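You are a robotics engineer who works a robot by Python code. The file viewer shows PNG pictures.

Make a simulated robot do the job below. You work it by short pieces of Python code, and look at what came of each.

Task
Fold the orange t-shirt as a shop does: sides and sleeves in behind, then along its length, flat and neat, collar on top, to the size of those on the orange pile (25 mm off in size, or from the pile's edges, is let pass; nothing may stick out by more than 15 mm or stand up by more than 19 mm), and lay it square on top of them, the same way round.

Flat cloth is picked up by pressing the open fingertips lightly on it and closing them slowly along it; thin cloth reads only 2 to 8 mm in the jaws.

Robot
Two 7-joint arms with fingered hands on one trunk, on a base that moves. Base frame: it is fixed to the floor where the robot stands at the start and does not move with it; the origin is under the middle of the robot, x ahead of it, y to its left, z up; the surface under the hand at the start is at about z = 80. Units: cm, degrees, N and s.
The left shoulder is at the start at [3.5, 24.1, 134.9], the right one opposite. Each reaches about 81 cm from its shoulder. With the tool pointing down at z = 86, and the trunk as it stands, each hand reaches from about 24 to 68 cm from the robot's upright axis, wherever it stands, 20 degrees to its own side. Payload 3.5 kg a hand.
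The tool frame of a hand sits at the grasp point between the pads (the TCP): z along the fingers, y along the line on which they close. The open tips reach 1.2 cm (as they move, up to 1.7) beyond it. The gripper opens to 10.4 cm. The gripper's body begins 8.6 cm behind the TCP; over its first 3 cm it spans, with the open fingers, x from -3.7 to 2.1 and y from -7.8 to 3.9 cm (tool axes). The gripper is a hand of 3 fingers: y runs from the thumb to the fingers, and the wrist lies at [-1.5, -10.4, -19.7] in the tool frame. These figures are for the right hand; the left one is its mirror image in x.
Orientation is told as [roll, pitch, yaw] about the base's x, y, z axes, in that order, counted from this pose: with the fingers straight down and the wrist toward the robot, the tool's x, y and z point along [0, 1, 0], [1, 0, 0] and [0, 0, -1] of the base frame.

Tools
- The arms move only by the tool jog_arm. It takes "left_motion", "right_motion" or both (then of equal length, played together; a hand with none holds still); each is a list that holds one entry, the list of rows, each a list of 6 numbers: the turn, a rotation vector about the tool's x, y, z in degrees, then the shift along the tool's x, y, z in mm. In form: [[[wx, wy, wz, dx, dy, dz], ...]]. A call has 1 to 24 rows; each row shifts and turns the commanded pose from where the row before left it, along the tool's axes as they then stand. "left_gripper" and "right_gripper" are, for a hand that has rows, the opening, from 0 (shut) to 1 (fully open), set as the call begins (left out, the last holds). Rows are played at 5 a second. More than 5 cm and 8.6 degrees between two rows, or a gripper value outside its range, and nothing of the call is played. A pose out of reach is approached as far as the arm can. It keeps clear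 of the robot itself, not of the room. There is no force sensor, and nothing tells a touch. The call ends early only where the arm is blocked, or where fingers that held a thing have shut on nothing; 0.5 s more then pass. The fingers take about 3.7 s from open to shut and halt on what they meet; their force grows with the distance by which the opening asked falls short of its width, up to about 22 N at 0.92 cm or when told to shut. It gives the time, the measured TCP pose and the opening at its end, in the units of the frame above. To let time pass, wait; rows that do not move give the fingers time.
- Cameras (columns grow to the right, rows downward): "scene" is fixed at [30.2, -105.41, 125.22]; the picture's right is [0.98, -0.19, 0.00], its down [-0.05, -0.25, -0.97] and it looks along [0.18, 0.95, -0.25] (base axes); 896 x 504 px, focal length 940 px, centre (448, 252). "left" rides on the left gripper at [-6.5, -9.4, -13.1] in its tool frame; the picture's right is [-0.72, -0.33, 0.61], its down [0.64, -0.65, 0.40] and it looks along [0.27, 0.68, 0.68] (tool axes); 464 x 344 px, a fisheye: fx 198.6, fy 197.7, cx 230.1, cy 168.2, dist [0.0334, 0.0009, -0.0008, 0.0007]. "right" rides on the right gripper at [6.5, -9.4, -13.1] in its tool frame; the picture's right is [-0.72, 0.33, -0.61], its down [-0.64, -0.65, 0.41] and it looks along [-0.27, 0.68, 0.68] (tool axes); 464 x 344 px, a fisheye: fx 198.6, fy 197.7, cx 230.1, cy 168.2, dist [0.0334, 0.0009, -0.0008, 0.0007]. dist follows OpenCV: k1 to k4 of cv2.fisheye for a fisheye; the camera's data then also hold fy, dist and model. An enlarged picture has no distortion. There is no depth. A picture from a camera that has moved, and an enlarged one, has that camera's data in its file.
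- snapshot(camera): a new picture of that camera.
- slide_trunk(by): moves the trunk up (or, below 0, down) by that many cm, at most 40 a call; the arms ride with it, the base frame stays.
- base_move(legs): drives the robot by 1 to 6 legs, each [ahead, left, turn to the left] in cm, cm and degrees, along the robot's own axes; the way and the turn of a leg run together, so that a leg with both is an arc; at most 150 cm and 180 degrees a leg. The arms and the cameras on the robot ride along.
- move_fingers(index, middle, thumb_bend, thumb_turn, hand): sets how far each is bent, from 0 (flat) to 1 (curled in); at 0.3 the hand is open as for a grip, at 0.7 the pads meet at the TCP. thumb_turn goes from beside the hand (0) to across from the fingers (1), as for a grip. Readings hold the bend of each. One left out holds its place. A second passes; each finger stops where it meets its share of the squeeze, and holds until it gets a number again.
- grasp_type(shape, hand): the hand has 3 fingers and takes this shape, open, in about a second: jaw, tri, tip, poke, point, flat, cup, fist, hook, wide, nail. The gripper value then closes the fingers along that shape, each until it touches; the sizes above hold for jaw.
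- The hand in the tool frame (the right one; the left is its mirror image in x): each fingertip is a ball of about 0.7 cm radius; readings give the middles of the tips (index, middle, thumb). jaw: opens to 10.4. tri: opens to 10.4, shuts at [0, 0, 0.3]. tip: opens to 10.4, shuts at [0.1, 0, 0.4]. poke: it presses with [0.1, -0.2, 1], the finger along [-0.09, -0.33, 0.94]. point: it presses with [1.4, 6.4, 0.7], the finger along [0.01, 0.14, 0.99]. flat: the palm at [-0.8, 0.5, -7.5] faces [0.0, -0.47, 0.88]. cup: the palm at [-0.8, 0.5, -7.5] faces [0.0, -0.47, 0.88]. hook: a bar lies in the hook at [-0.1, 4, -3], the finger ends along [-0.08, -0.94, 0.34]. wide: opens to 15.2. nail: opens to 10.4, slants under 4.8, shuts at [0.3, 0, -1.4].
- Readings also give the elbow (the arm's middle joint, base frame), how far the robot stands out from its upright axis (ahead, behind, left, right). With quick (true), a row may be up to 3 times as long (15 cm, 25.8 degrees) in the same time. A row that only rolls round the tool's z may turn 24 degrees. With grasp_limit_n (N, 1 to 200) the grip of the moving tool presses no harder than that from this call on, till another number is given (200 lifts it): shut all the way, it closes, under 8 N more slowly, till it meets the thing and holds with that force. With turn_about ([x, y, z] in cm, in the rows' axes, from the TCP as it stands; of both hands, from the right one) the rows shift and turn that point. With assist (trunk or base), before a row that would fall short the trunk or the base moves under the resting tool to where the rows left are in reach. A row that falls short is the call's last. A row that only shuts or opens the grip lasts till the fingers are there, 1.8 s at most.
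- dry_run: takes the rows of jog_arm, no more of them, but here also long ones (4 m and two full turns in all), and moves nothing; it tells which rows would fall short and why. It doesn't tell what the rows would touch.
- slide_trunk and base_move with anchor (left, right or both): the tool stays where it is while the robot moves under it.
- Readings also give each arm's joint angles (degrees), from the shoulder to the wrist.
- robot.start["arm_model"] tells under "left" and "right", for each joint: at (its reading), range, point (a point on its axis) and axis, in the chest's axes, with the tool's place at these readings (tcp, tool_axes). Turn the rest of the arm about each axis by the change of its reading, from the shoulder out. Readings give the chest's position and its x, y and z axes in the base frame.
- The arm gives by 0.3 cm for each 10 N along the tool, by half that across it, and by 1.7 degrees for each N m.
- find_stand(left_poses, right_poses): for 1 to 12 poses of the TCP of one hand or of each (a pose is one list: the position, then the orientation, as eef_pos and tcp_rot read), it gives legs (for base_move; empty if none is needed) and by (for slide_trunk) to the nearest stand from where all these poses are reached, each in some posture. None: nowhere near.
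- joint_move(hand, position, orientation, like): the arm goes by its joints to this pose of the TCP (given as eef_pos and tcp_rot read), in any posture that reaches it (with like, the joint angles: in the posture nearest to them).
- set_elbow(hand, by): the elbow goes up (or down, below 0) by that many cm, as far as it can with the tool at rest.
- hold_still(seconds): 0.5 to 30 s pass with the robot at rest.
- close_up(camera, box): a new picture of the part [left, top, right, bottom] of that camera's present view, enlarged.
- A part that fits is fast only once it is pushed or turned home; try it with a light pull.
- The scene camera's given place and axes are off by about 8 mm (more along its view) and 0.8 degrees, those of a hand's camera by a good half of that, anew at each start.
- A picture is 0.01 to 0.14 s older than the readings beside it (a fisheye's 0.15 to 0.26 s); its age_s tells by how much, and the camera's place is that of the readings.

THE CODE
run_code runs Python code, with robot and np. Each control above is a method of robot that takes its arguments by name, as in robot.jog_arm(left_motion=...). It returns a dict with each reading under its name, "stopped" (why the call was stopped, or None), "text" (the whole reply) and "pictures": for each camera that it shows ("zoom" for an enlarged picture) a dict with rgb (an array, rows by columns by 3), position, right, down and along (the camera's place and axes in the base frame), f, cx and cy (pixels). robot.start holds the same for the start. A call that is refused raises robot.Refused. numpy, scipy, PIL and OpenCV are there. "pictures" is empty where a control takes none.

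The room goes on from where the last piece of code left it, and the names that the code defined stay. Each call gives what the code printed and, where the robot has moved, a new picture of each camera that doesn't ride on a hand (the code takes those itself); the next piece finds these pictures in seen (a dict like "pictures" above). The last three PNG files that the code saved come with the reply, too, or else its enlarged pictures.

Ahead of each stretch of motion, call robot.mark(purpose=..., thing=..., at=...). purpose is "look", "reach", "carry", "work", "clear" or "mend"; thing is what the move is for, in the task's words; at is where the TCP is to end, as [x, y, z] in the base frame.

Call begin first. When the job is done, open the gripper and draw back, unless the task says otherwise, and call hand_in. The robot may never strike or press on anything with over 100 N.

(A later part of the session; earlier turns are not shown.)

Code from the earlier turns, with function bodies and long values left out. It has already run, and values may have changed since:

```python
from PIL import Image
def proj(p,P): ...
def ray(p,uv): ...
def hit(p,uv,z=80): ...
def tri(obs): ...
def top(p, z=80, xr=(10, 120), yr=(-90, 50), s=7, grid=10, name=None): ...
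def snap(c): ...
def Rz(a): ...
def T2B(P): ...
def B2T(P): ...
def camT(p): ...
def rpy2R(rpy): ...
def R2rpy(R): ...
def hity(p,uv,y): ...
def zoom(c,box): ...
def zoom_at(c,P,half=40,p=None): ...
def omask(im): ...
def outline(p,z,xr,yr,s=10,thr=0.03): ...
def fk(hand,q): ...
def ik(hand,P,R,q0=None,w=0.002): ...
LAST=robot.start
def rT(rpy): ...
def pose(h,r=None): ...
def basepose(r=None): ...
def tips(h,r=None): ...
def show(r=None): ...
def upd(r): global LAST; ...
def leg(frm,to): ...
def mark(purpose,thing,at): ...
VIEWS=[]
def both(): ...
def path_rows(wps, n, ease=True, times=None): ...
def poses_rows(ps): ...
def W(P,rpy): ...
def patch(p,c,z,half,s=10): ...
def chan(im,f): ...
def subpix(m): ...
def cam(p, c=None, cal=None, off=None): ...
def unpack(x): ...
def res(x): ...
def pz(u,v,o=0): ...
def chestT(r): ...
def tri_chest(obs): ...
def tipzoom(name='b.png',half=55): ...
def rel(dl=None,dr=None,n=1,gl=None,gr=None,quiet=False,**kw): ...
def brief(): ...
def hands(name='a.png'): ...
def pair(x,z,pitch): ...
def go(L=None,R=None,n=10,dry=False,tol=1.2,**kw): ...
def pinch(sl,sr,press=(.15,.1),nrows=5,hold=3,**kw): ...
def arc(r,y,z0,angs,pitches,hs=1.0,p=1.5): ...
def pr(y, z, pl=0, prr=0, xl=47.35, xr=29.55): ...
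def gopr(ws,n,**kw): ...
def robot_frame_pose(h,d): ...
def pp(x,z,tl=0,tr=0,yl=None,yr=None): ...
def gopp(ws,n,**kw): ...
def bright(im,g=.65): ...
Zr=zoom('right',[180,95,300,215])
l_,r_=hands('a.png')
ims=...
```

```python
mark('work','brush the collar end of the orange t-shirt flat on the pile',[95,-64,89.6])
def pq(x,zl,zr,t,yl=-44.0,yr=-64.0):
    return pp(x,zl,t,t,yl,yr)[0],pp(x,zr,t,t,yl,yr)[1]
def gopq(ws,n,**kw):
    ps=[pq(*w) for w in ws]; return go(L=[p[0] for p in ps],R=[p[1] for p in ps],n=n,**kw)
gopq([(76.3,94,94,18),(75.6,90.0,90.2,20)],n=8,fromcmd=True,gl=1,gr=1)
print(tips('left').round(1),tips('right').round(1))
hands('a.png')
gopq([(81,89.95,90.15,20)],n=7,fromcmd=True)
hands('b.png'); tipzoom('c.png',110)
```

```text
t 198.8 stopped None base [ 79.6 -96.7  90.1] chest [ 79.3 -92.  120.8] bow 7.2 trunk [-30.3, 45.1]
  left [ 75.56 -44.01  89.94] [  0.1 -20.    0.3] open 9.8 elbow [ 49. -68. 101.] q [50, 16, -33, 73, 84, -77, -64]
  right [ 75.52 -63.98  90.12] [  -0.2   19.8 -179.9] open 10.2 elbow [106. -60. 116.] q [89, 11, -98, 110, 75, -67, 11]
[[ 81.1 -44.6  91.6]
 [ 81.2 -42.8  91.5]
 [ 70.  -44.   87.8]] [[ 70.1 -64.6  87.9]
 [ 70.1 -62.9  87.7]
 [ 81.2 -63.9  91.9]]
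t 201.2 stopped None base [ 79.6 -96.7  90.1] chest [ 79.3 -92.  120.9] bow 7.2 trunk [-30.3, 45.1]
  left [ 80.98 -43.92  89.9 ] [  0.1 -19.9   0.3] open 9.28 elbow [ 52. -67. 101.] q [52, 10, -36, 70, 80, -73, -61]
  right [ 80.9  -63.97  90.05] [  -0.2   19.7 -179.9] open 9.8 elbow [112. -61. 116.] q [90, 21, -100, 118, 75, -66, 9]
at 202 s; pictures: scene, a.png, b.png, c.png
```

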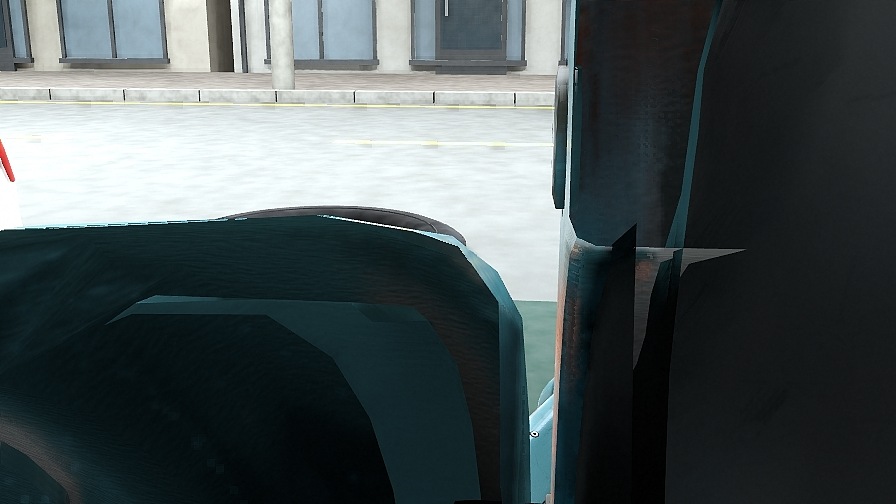

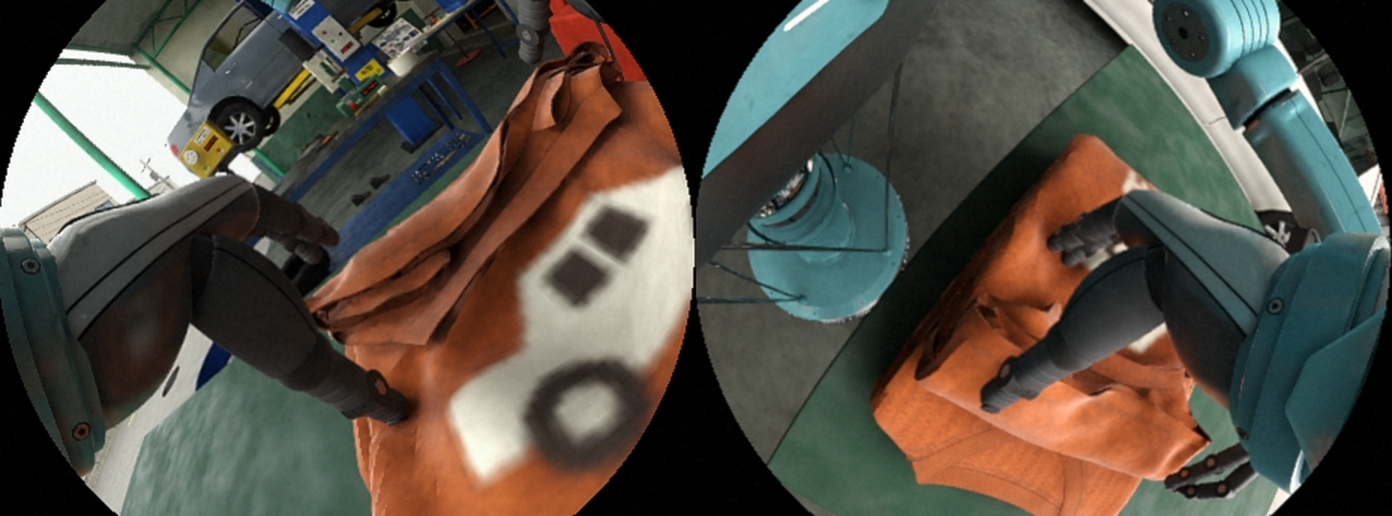

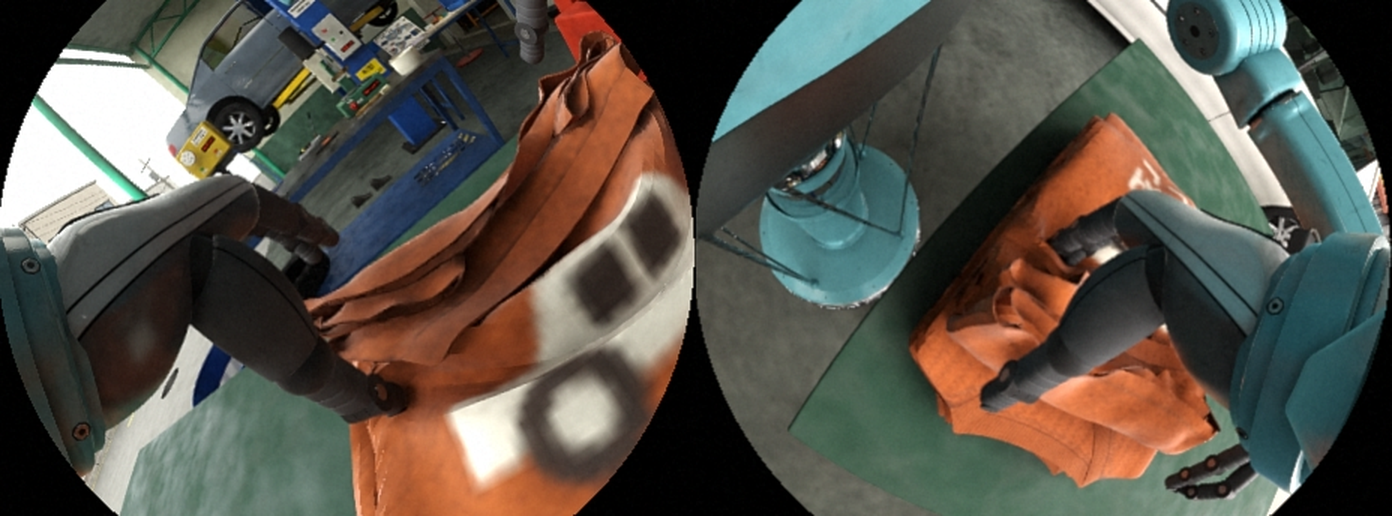

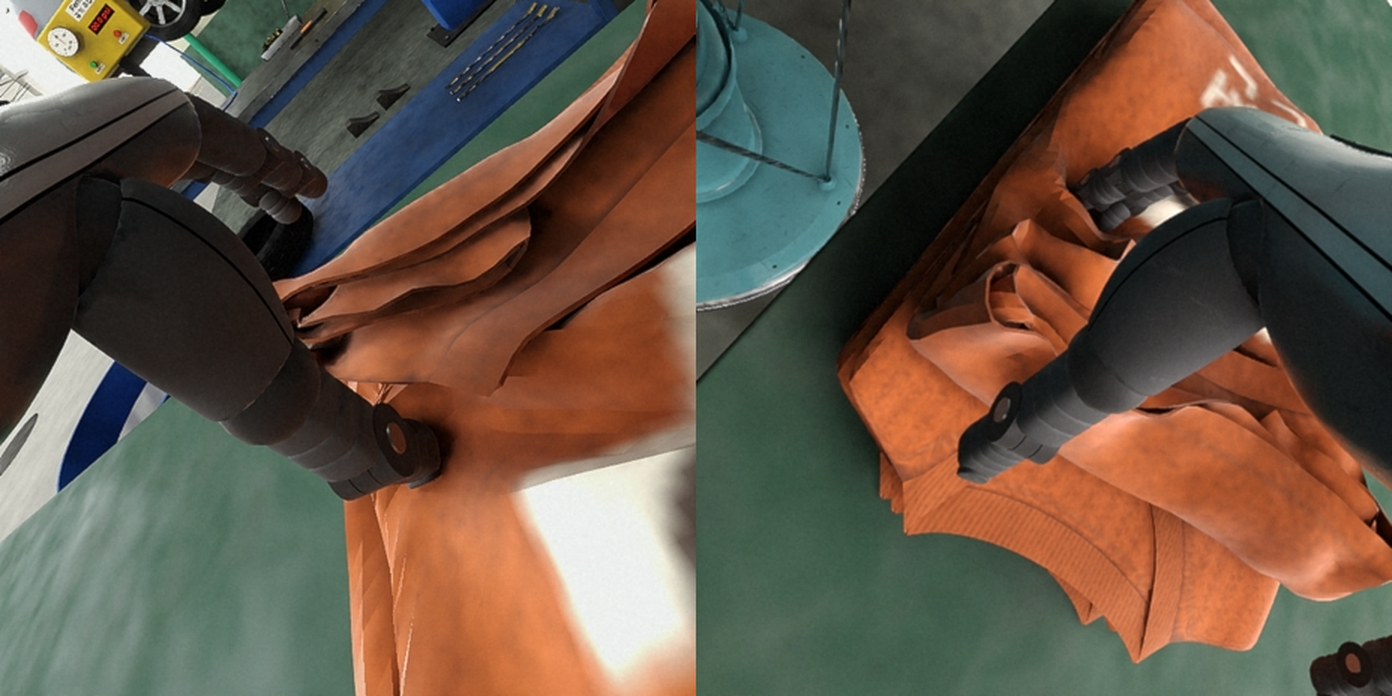

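```python
l_,r_=both(); rprev=[v for v in VIEWS if v['hand']=='right'][-3]; lprev=[v for v in VIEWS if v['hand']=='left'][-3]
print(rprev['pose'][0],r_['pose'][0])
ims=[bright(top(cam(v),z=87,xr=(50,94),yr=(-74,-38),s=15,grid=2)) for v in (rprev,r_)]
Image.fromarray(np.hstack(ims)).save('a.png')
ims=[top(cam(v),z=87.5,xr=(58,94),yr=(-70,-36),s=15,grid=2) for v in (lprev,l_)]
Image.fromarray(np.hstack(ims)).save('b.png')
Zr=zoom('right',[140,60,330,250]); Zr['hand']='right'
Image.fromarray(bright(Zr['rgb'],.55)).resize((1000,1000),Image.LANCZOS).save('c.png')
print(tips('left').round(2),tips('right').round(2),LAST['left_bend'],LAST['right_bend'])
```

```text
[ 75.52225046 -63.9826866   90.12      ] [ 80.89820696 -63.9731085   90.05      ]
[[ 86.57 -44.51  91.51]
 [ 86.65 -42.72  91.49]
 [ 75.81 -44.05  87.91]] [[ 75.73 -64.59  87.75]
 [ 75.47 -62.86  87.67]
 [ 86.58 -63.92  91.86]] [0.3, 0.3, 0.38, 0.97] [0.31, 0.3, 0.33, 0.97]
at 205 s; pictures: a.png, b.png, c.png
```

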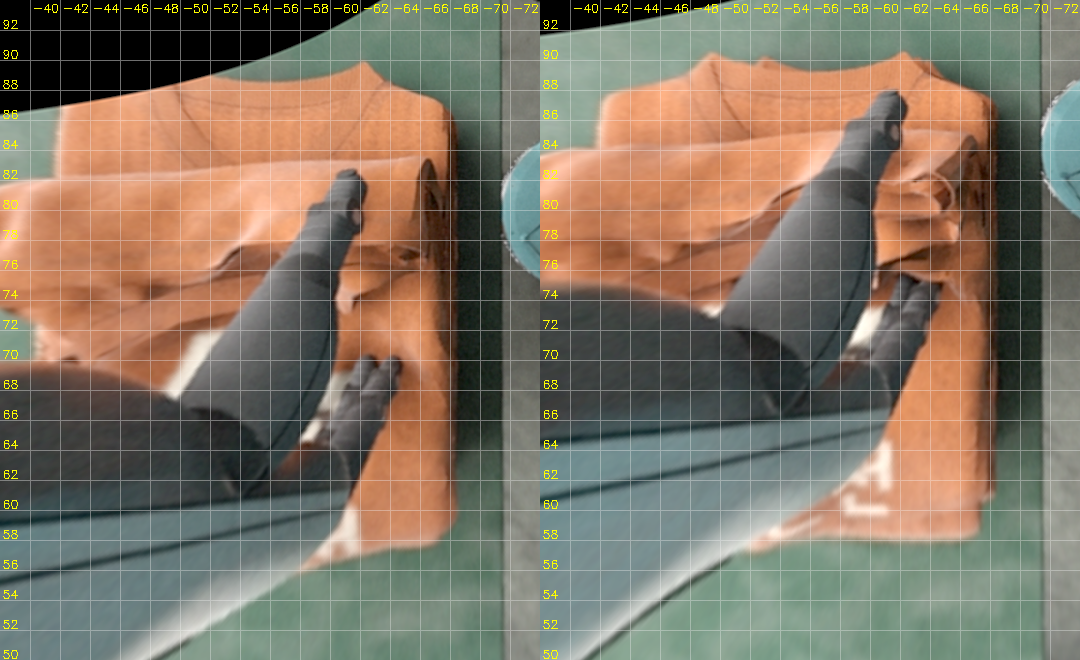

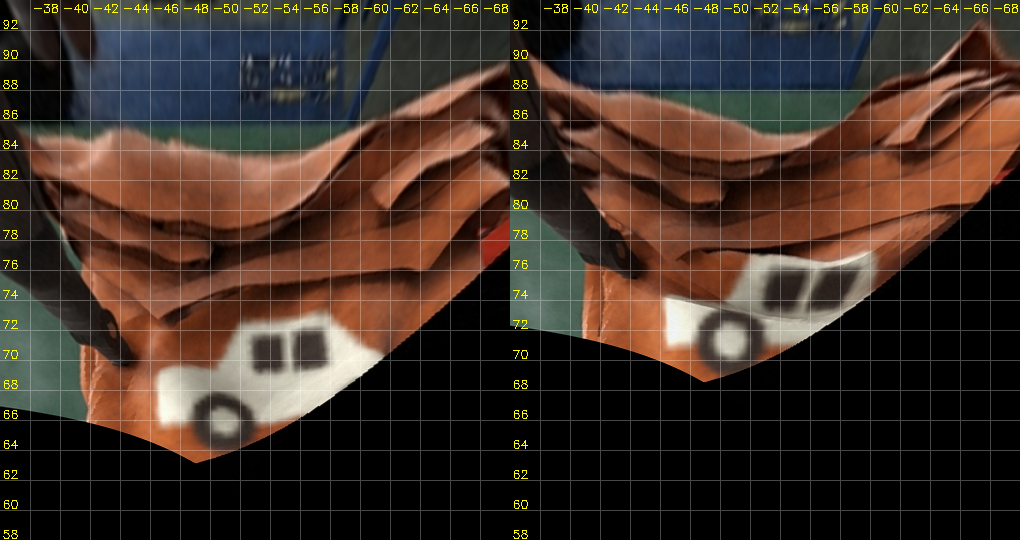

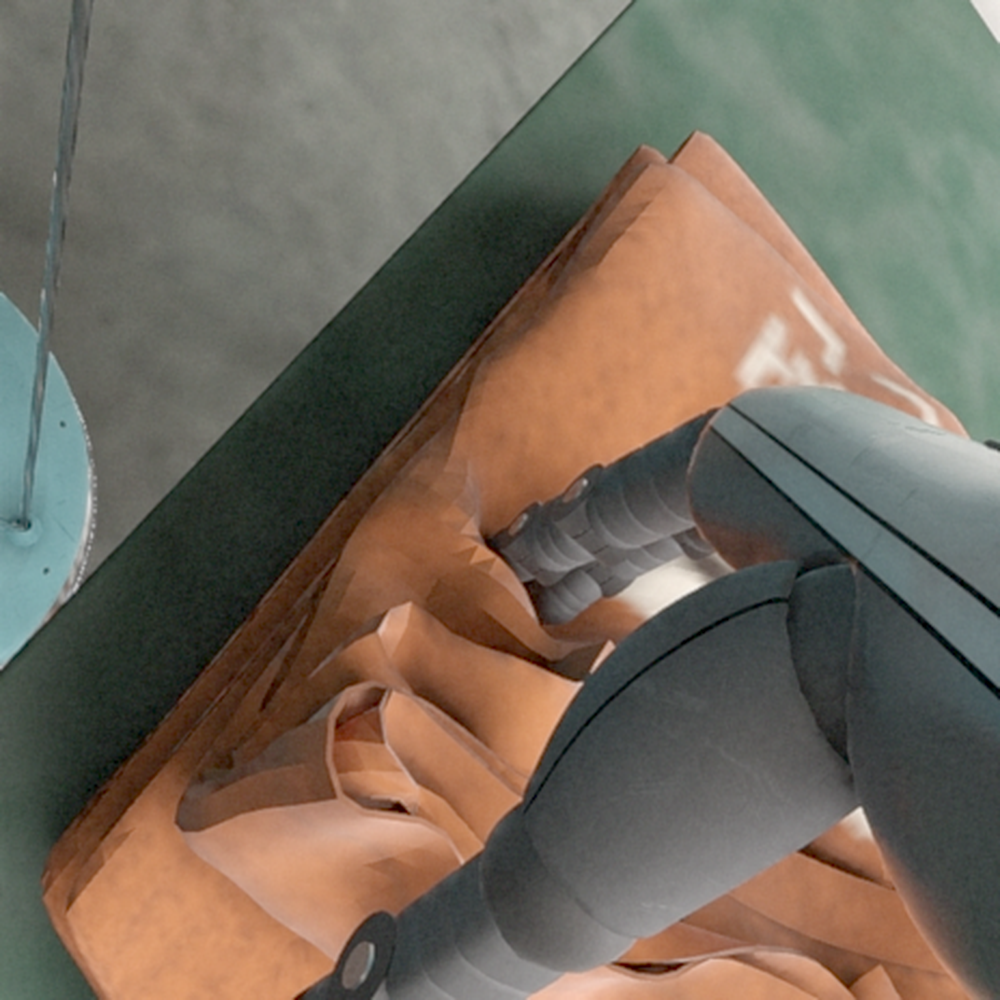

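```python
mark('mend','front panel dragged along by the fingertips',[75.6,-64,91])
gopq([(75.7,89.95,90.15,20)],n=8,fromcmd=True)
la,ra=both()
gopq([(75.2,91.3,91.4,20)],n=3,fromcmd=True)
l_,r_=hands('c.png')
ims=[bright(top(cam(v),z=87,xr=(50,94),yr=(-74,-38),s=15,grid=2)) for v in (r_,)]+[top(cam(l_),z=87.5,xr=(50,94),yr=(-70,-36),s=15,grid=2)]
Image.fromarray(np.hstack(ims)).save('a.png'); tipzoom('b.png',110)
```

```text
t 207.1 stopped None base [ 79.6 -96.7  90.1] chest [ 79.3 -92.  120.9] bow 7.2 trunk [-30.3, 45.1]
  left [ 75.73 -43.99  89.93] [  0.1 -20.    0.2] open 10.0 elbow [ 49. -68. 101.] q [50, 16, -32, 73, 84, -77, -64]
  right [ 75.67 -64.    90.09] [ -0.2  19.9 180. ] open 9.78 elbow [106. -60. 116.] q [89, 11, -98, 110, 75, -67, 11]
t 208.5 stopped None base [ 79.6 -96.7  90.1] chest [ 79.3 -92.  120.9] bow 7.2 trunk [-30.3, 45.1]
  left [ 75.18 -43.98  91.28] [  0.1 -20.    0.2] open 9.8 elbow [ 48. -68. 101.] q [50, 16, -32, 75, 84, -78, -62]
  right [ 75.1  -64.01  91.26] [  -0.2   19.9 -179.9] open 9.84 elbow [106. -60. 116.] q [90, 10, -97, 110, 77, -68, 11]
at 210 s; pictures: scene, c.png, a.png, b.png
```

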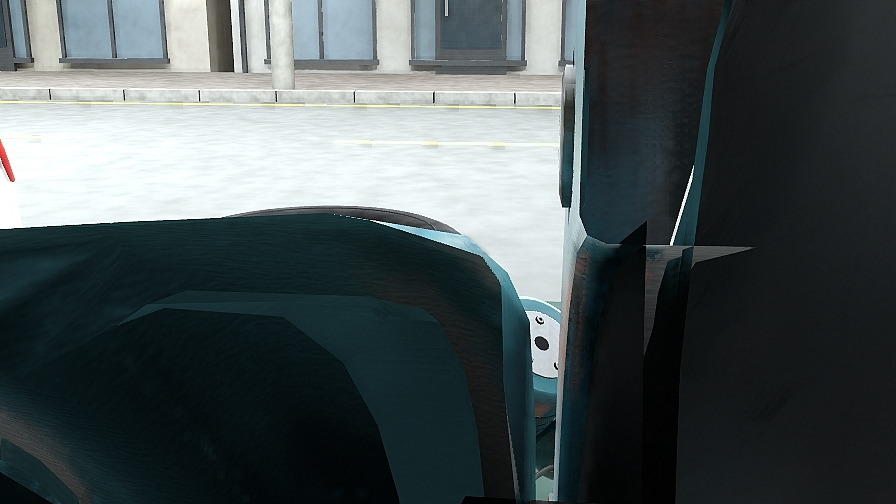

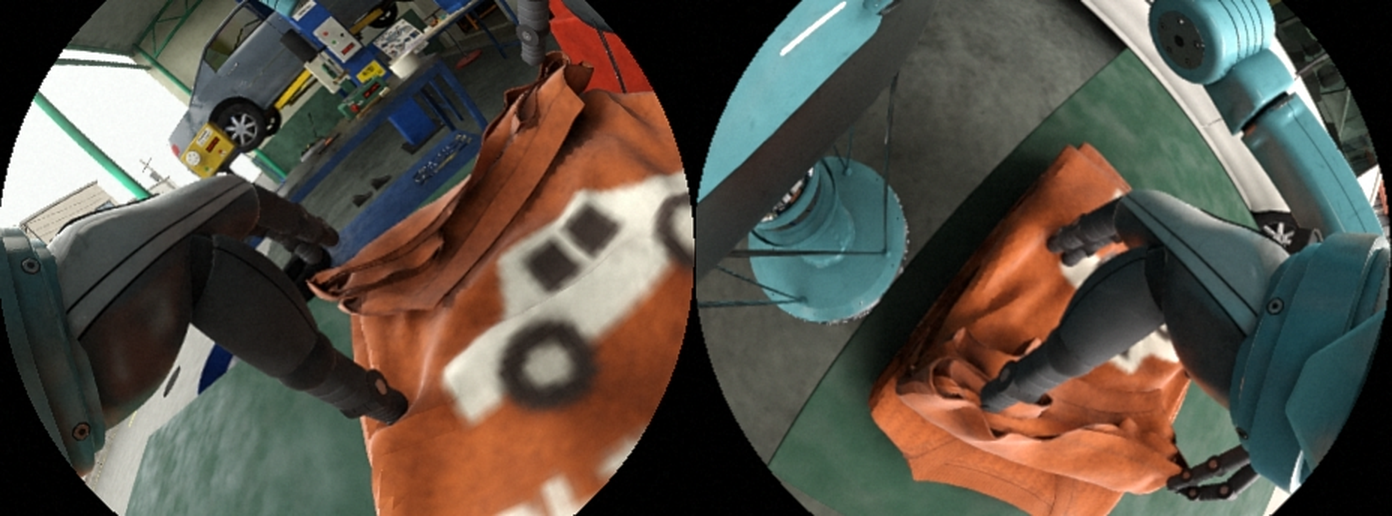

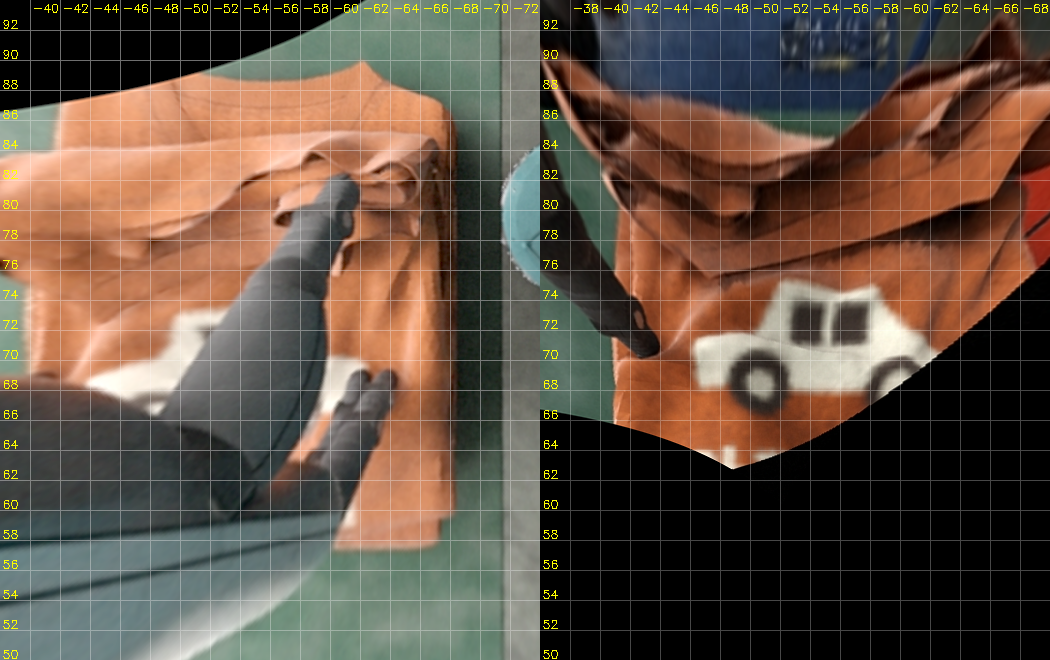

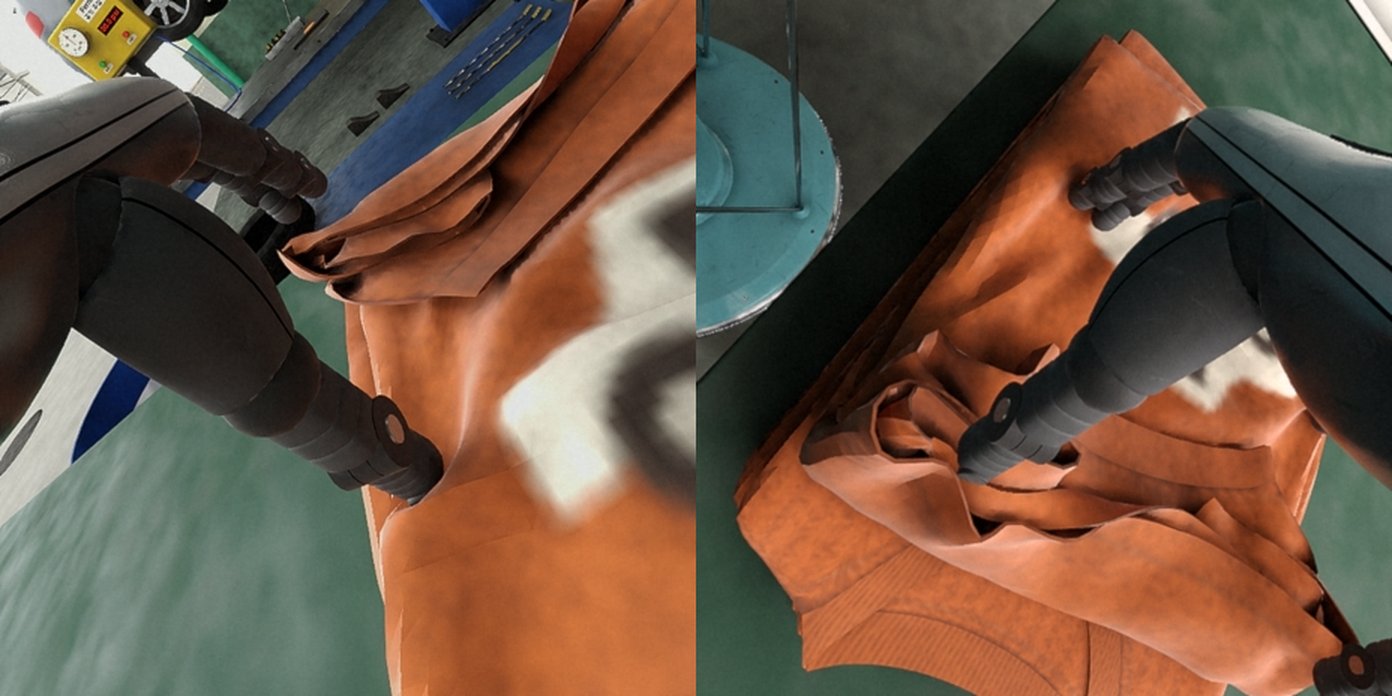

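```python
Zl=zoom('left',[220,30,440,250]); Zl['hand']='left'
Zr=zoom('right',[150,150,340,340]); Zr['hand']='right'
Image.fromarray(bright(Zl['rgb'])).resize((928,928),Image.LANCZOS).save('a.png')
Image.fromarray(bright(Zr['rgb'])).resize((928,928),Image.LANCZOS).save('b.png')
```

```text
at 212 s; pictures: a.png, b.png
```

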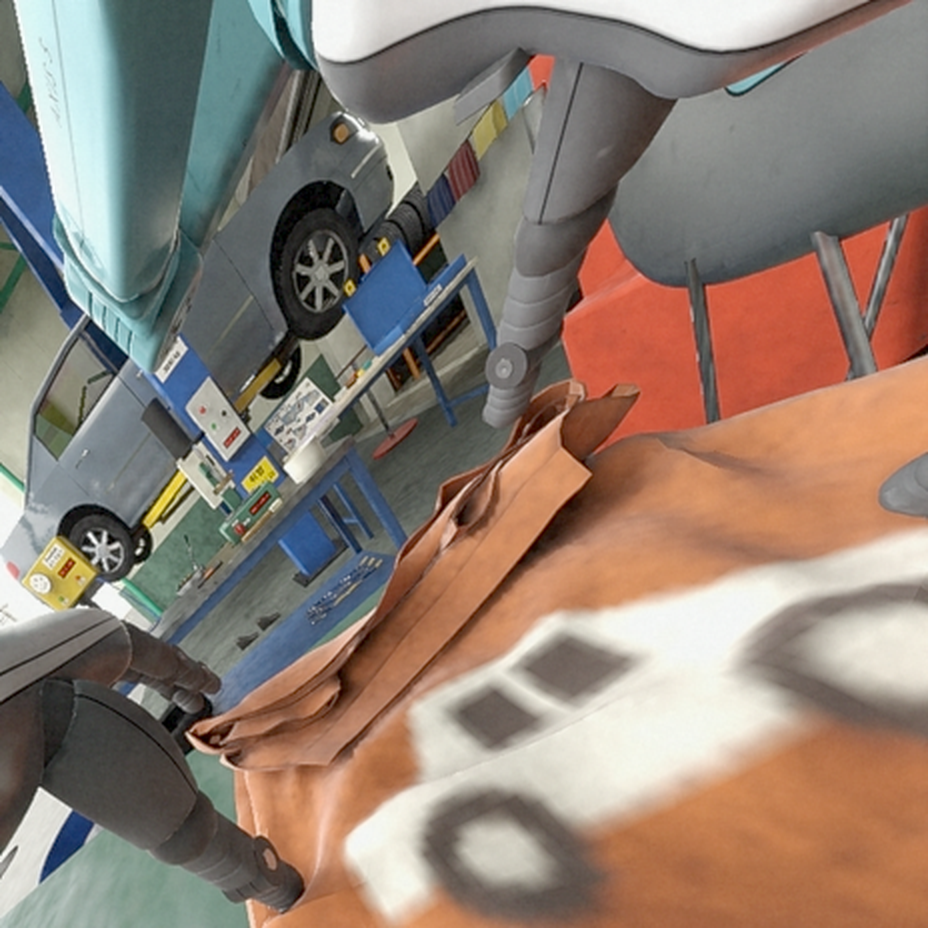

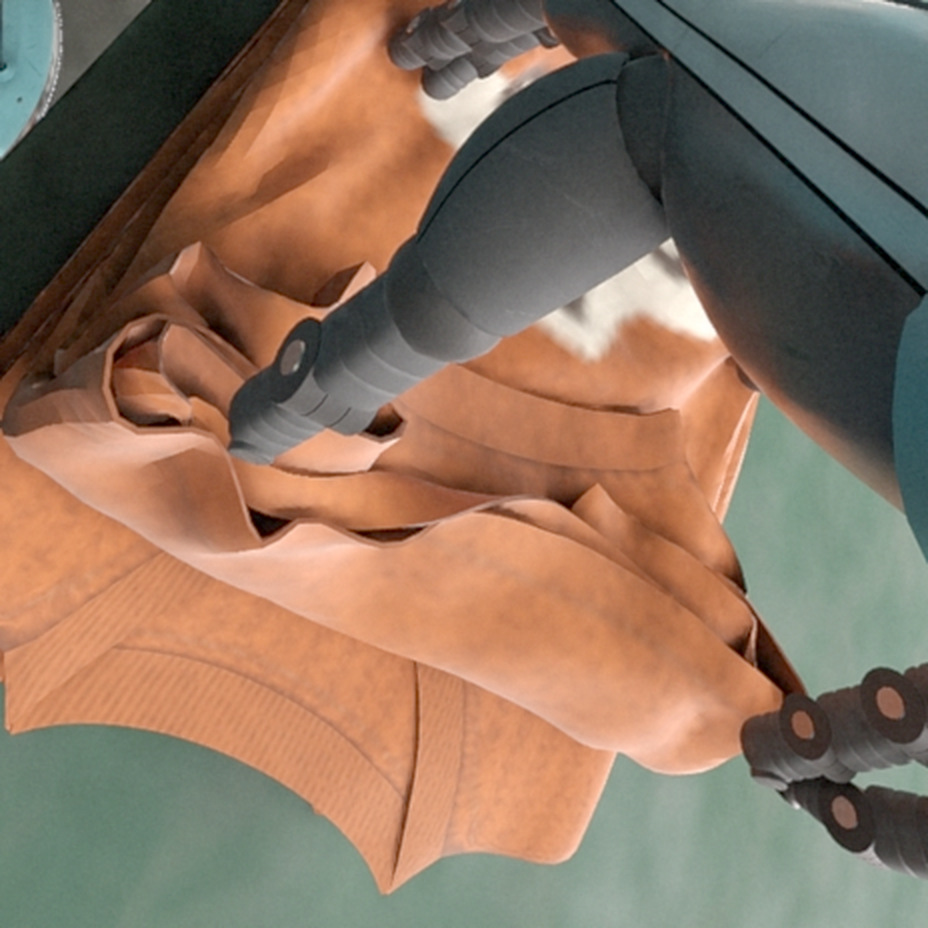

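```python
def T2(a,b): 
    X,e=tri([(cam(Zl),(a[0]/2,a[1]/2)),(cam(Zr),(b[0]/2,b[1]/2))]); return X.round(1),np.round(e,2)
print('left collar tip',T2((328,766),(679,410)))
print('right collar tip',T2((591,474),(367,263)))
print('right shoulder corner',T2((634,390),(200,243)))
print('roof left',T2((411,708),(592,360)))
print('hem corner left',T2((187,734),(748,600)))
print('flap corner',T2((338,680),(598,484)))
print(tips('left').round(1),tips('right').round(1))
```

```text
left collar tip (array([ 73.2, -47.8,  89.6]), array([0.08, 0.08]))
right collar tip (array([ 76.4, -62.2,  90.5]), array([0., 0.]))
right shoulder corner (array([ 78.6, -66.4,  90.7]), array([0.1, 0.1]))
roof left (array([ 73.7, -51.9,  89. ]), array([0.06, 0.06]))
hem corner left (array([ 77.5, -43.2,  92.2]), array([1.03, 1.03]))
flap corner (array([ 77.2, -50.5,  89.9]), array([0.02, 0.02]))
[[ 80.8 -44.6  92.9]
 [ 80.8 -42.8  92.9]
 [ 69.6 -44.1  89.1]] [[ 69.7 -64.6  89. ]
 [ 69.7 -62.9  88.9]
 [ 80.8 -64.   93.2]]
at 212 s; pictures: none, as the robot has not moved
```

```python
mark('work','brush the collar end of the orange t-shirt flat on the pile',[95.5,-63.7,90.7])
gopq([(76,91.95,92,20,-43.8,-63.8),(84,91.95,92,20,-43.8,-63.8)],n=10,fromcmd=True,times=[0,1.2,9])
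hands('a.png'); tipzoom('b.png',110)
```

```text
t 214.5 stopped None base [ 79.6 -96.7  90.1] chest [ 79.3 -92.  120.9] bow 7.2 trunk [-30.3, 45.1]
  left [ 83.96 -43.74  91.85] [  0.1 -19.9   0.2] open 9.8 elbow [ 54. -66. 102.] q [55, 7, -38, 69, 79, -72, -58]
  right [ 83.88 -63.74  91.85] [  -0.2   19.9 -179.9] open 9.84 elbow [115. -62. 117.] q [91, 27, -98, 123, 78, -67, 6]
at 215 s; pictures: scene, a.png, b.png
```

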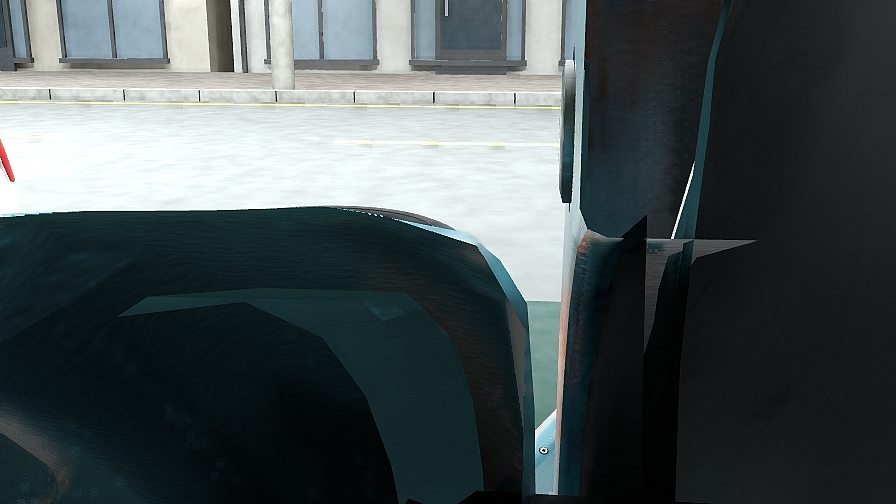

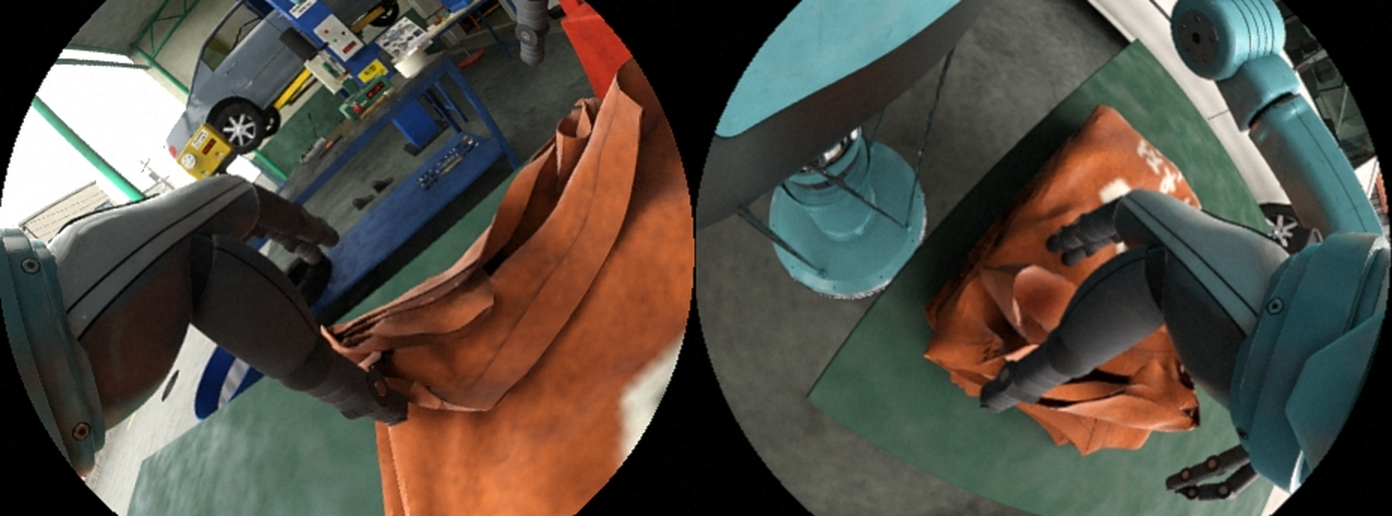

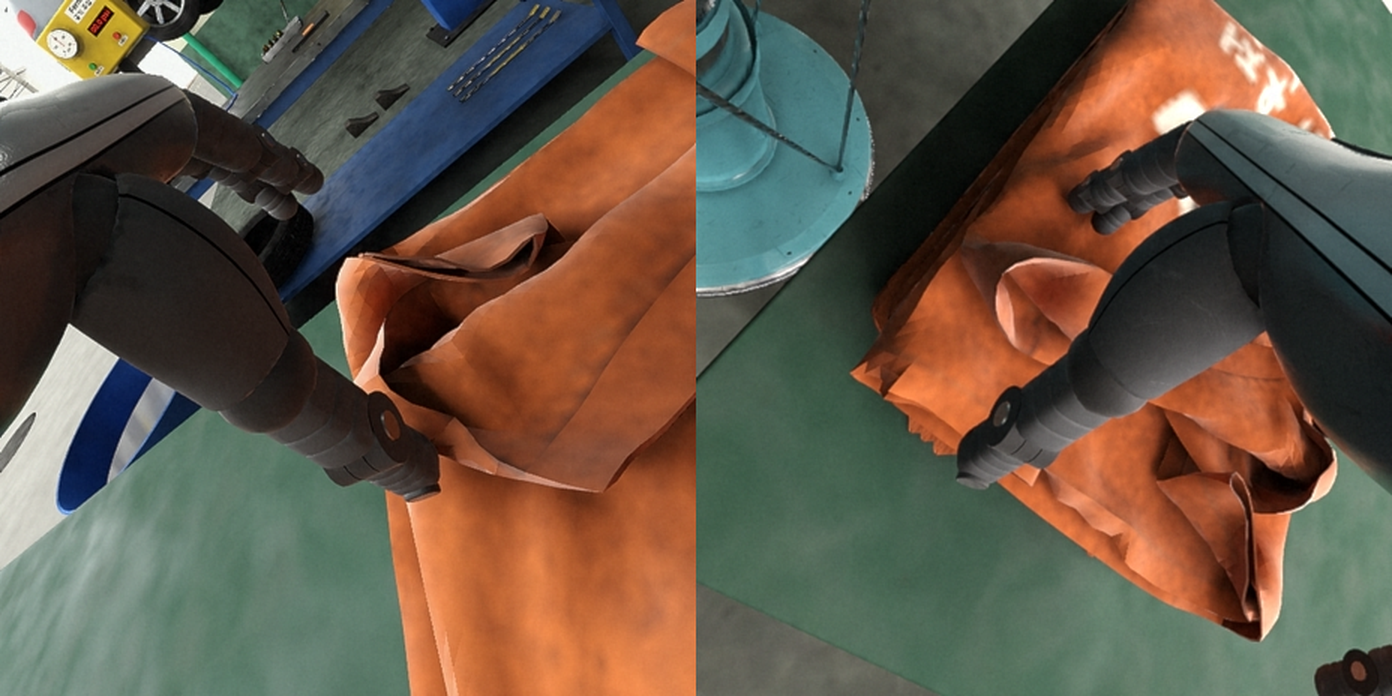

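```python
gopq([(89,91.6,91.7,20,-44.3,-63.3),(97,90.9,91,20,-44.6,-63.2)],n=14,fromcmd=True,times=[0,5,13])
robot.hold_still(seconds=.5)
l_,r_=hands('a.png'); tipzoom('b.png',110)
ims=[bright(top(cam(r_),z=87.5,xr=(50,98),yr=(-74,-36),s=14,grid=2)),top(cam(l_),z=87.5,xr=(50,98),yr=(-74,-36),s=14,grid=2)]
Image.fromarray(np.hstack(ims)).save('c.png')
```

```text
t 220.4 stopped None base [ 79.6 -96.7  90.1] chest [ 79.3 -92.  120.9] bow 7.2 trunk [-30.3, 45.1]
  left [ 97.01 -44.46  90.75] [ -0.  -19.8   0.2] open 9.8 elbow [ 62. -64. 106.] q [65, -8, -55, 48, 86, -56, -58]
  right [ 96.92 -63.03  90.83] [  -0.2   19.9 -179.9] open 9.84 elbow [126. -70. 118.] q [90, 54, -100, 130, 81, -64, -14]
at 222 s; pictures: scene, a.png, b.png, c.png
```

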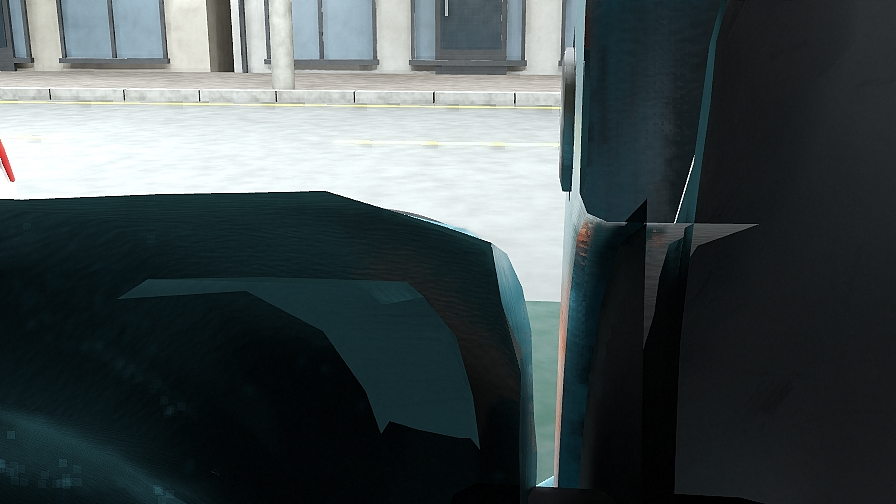

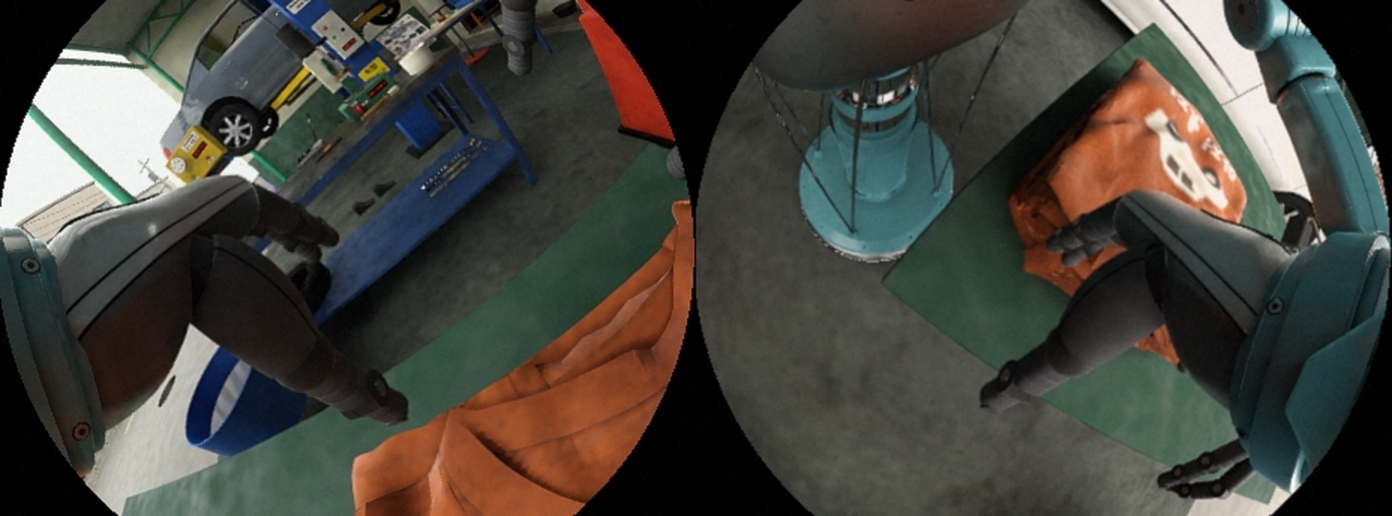

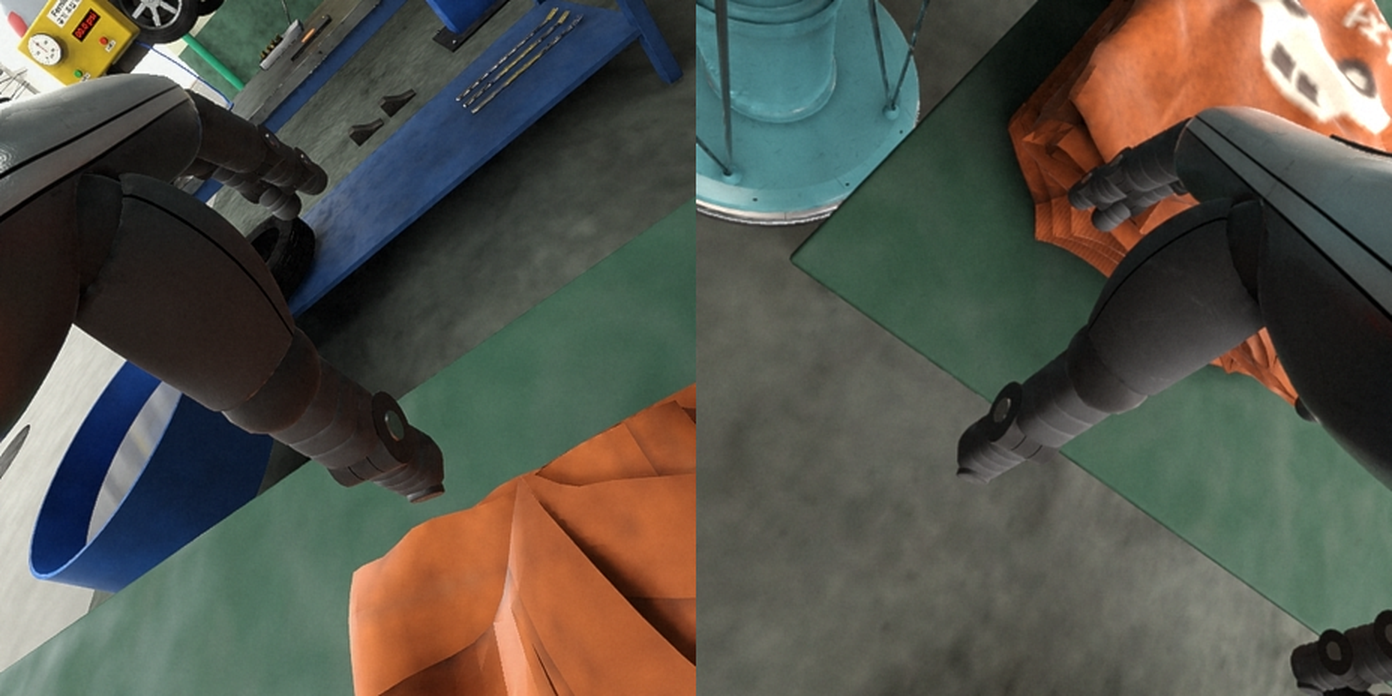

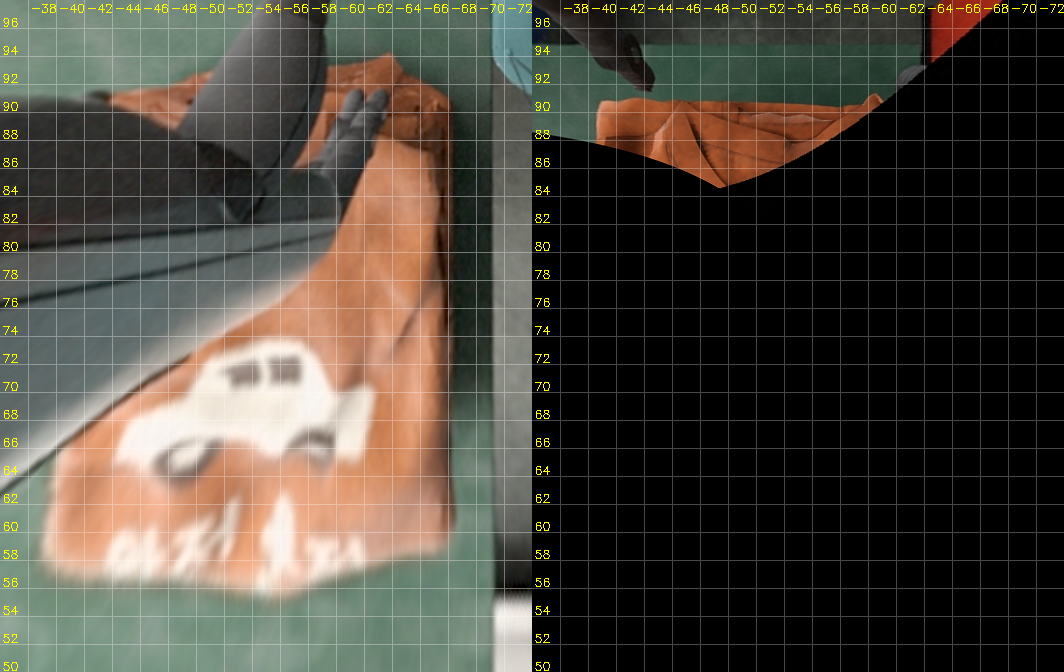

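```python
Zr=zoom('right',[195,30,390,250]); Zr['hand']='right'
Image.fromarray(bright(Zr['rgb'])).resize((928,928),Image.LANCZOS).save('c.png')
mark('clear','folded orange t-shirt on the pile',[90,-66,100])
go(L=[pp(95,95,14,0,-44)[0],pp(80,100,4,0,-42)[0],pp(66,101,0,0,-40)[0]],R=[pp(96,94,0,14,0,-63.5)[1],pp(93,97,0,6,0,-64)[1],pp(89,100,0,0,0,-64.5)[1]],n=13,fromcmd=True,gl=.1,gr=.1,times=[0,5,20,33])
l_,r_=hands('a.png')
ims=[top(cam(l_),z=87.5,xr=(50,98),yr=(-74,-36),s=16,grid=2),bright(top(cam(r_),z=87.5,xr=(50,98),yr=(-74,-36),s=16,grid=2))]
Image.fromarray(np.hstack(ims)).save('b.png')
```

```text
t 226.9 stopped None base [ 79.6 -96.7  90.1] chest [ 79.3 -92.  120.9] bow 7.2 trunk [-30.3, 45.1]
  left [ 65.99 -39.97 100.97] [0.1 0.  0.1] open 1.04 elbow [ 43. -63. 115.] q [83, 29, -63, 68, 101, -82, -55]
  right [ 88.95 -64.44  99.87] [ 0.000e+00  1.000e-01 -1.798e+02] open 1.0 elbow [126. -70. 120.] q [95, 55, -90, 135, 95, -53, -12]
at 227 s; pictures: scene, c.png, a.png, b.png
```

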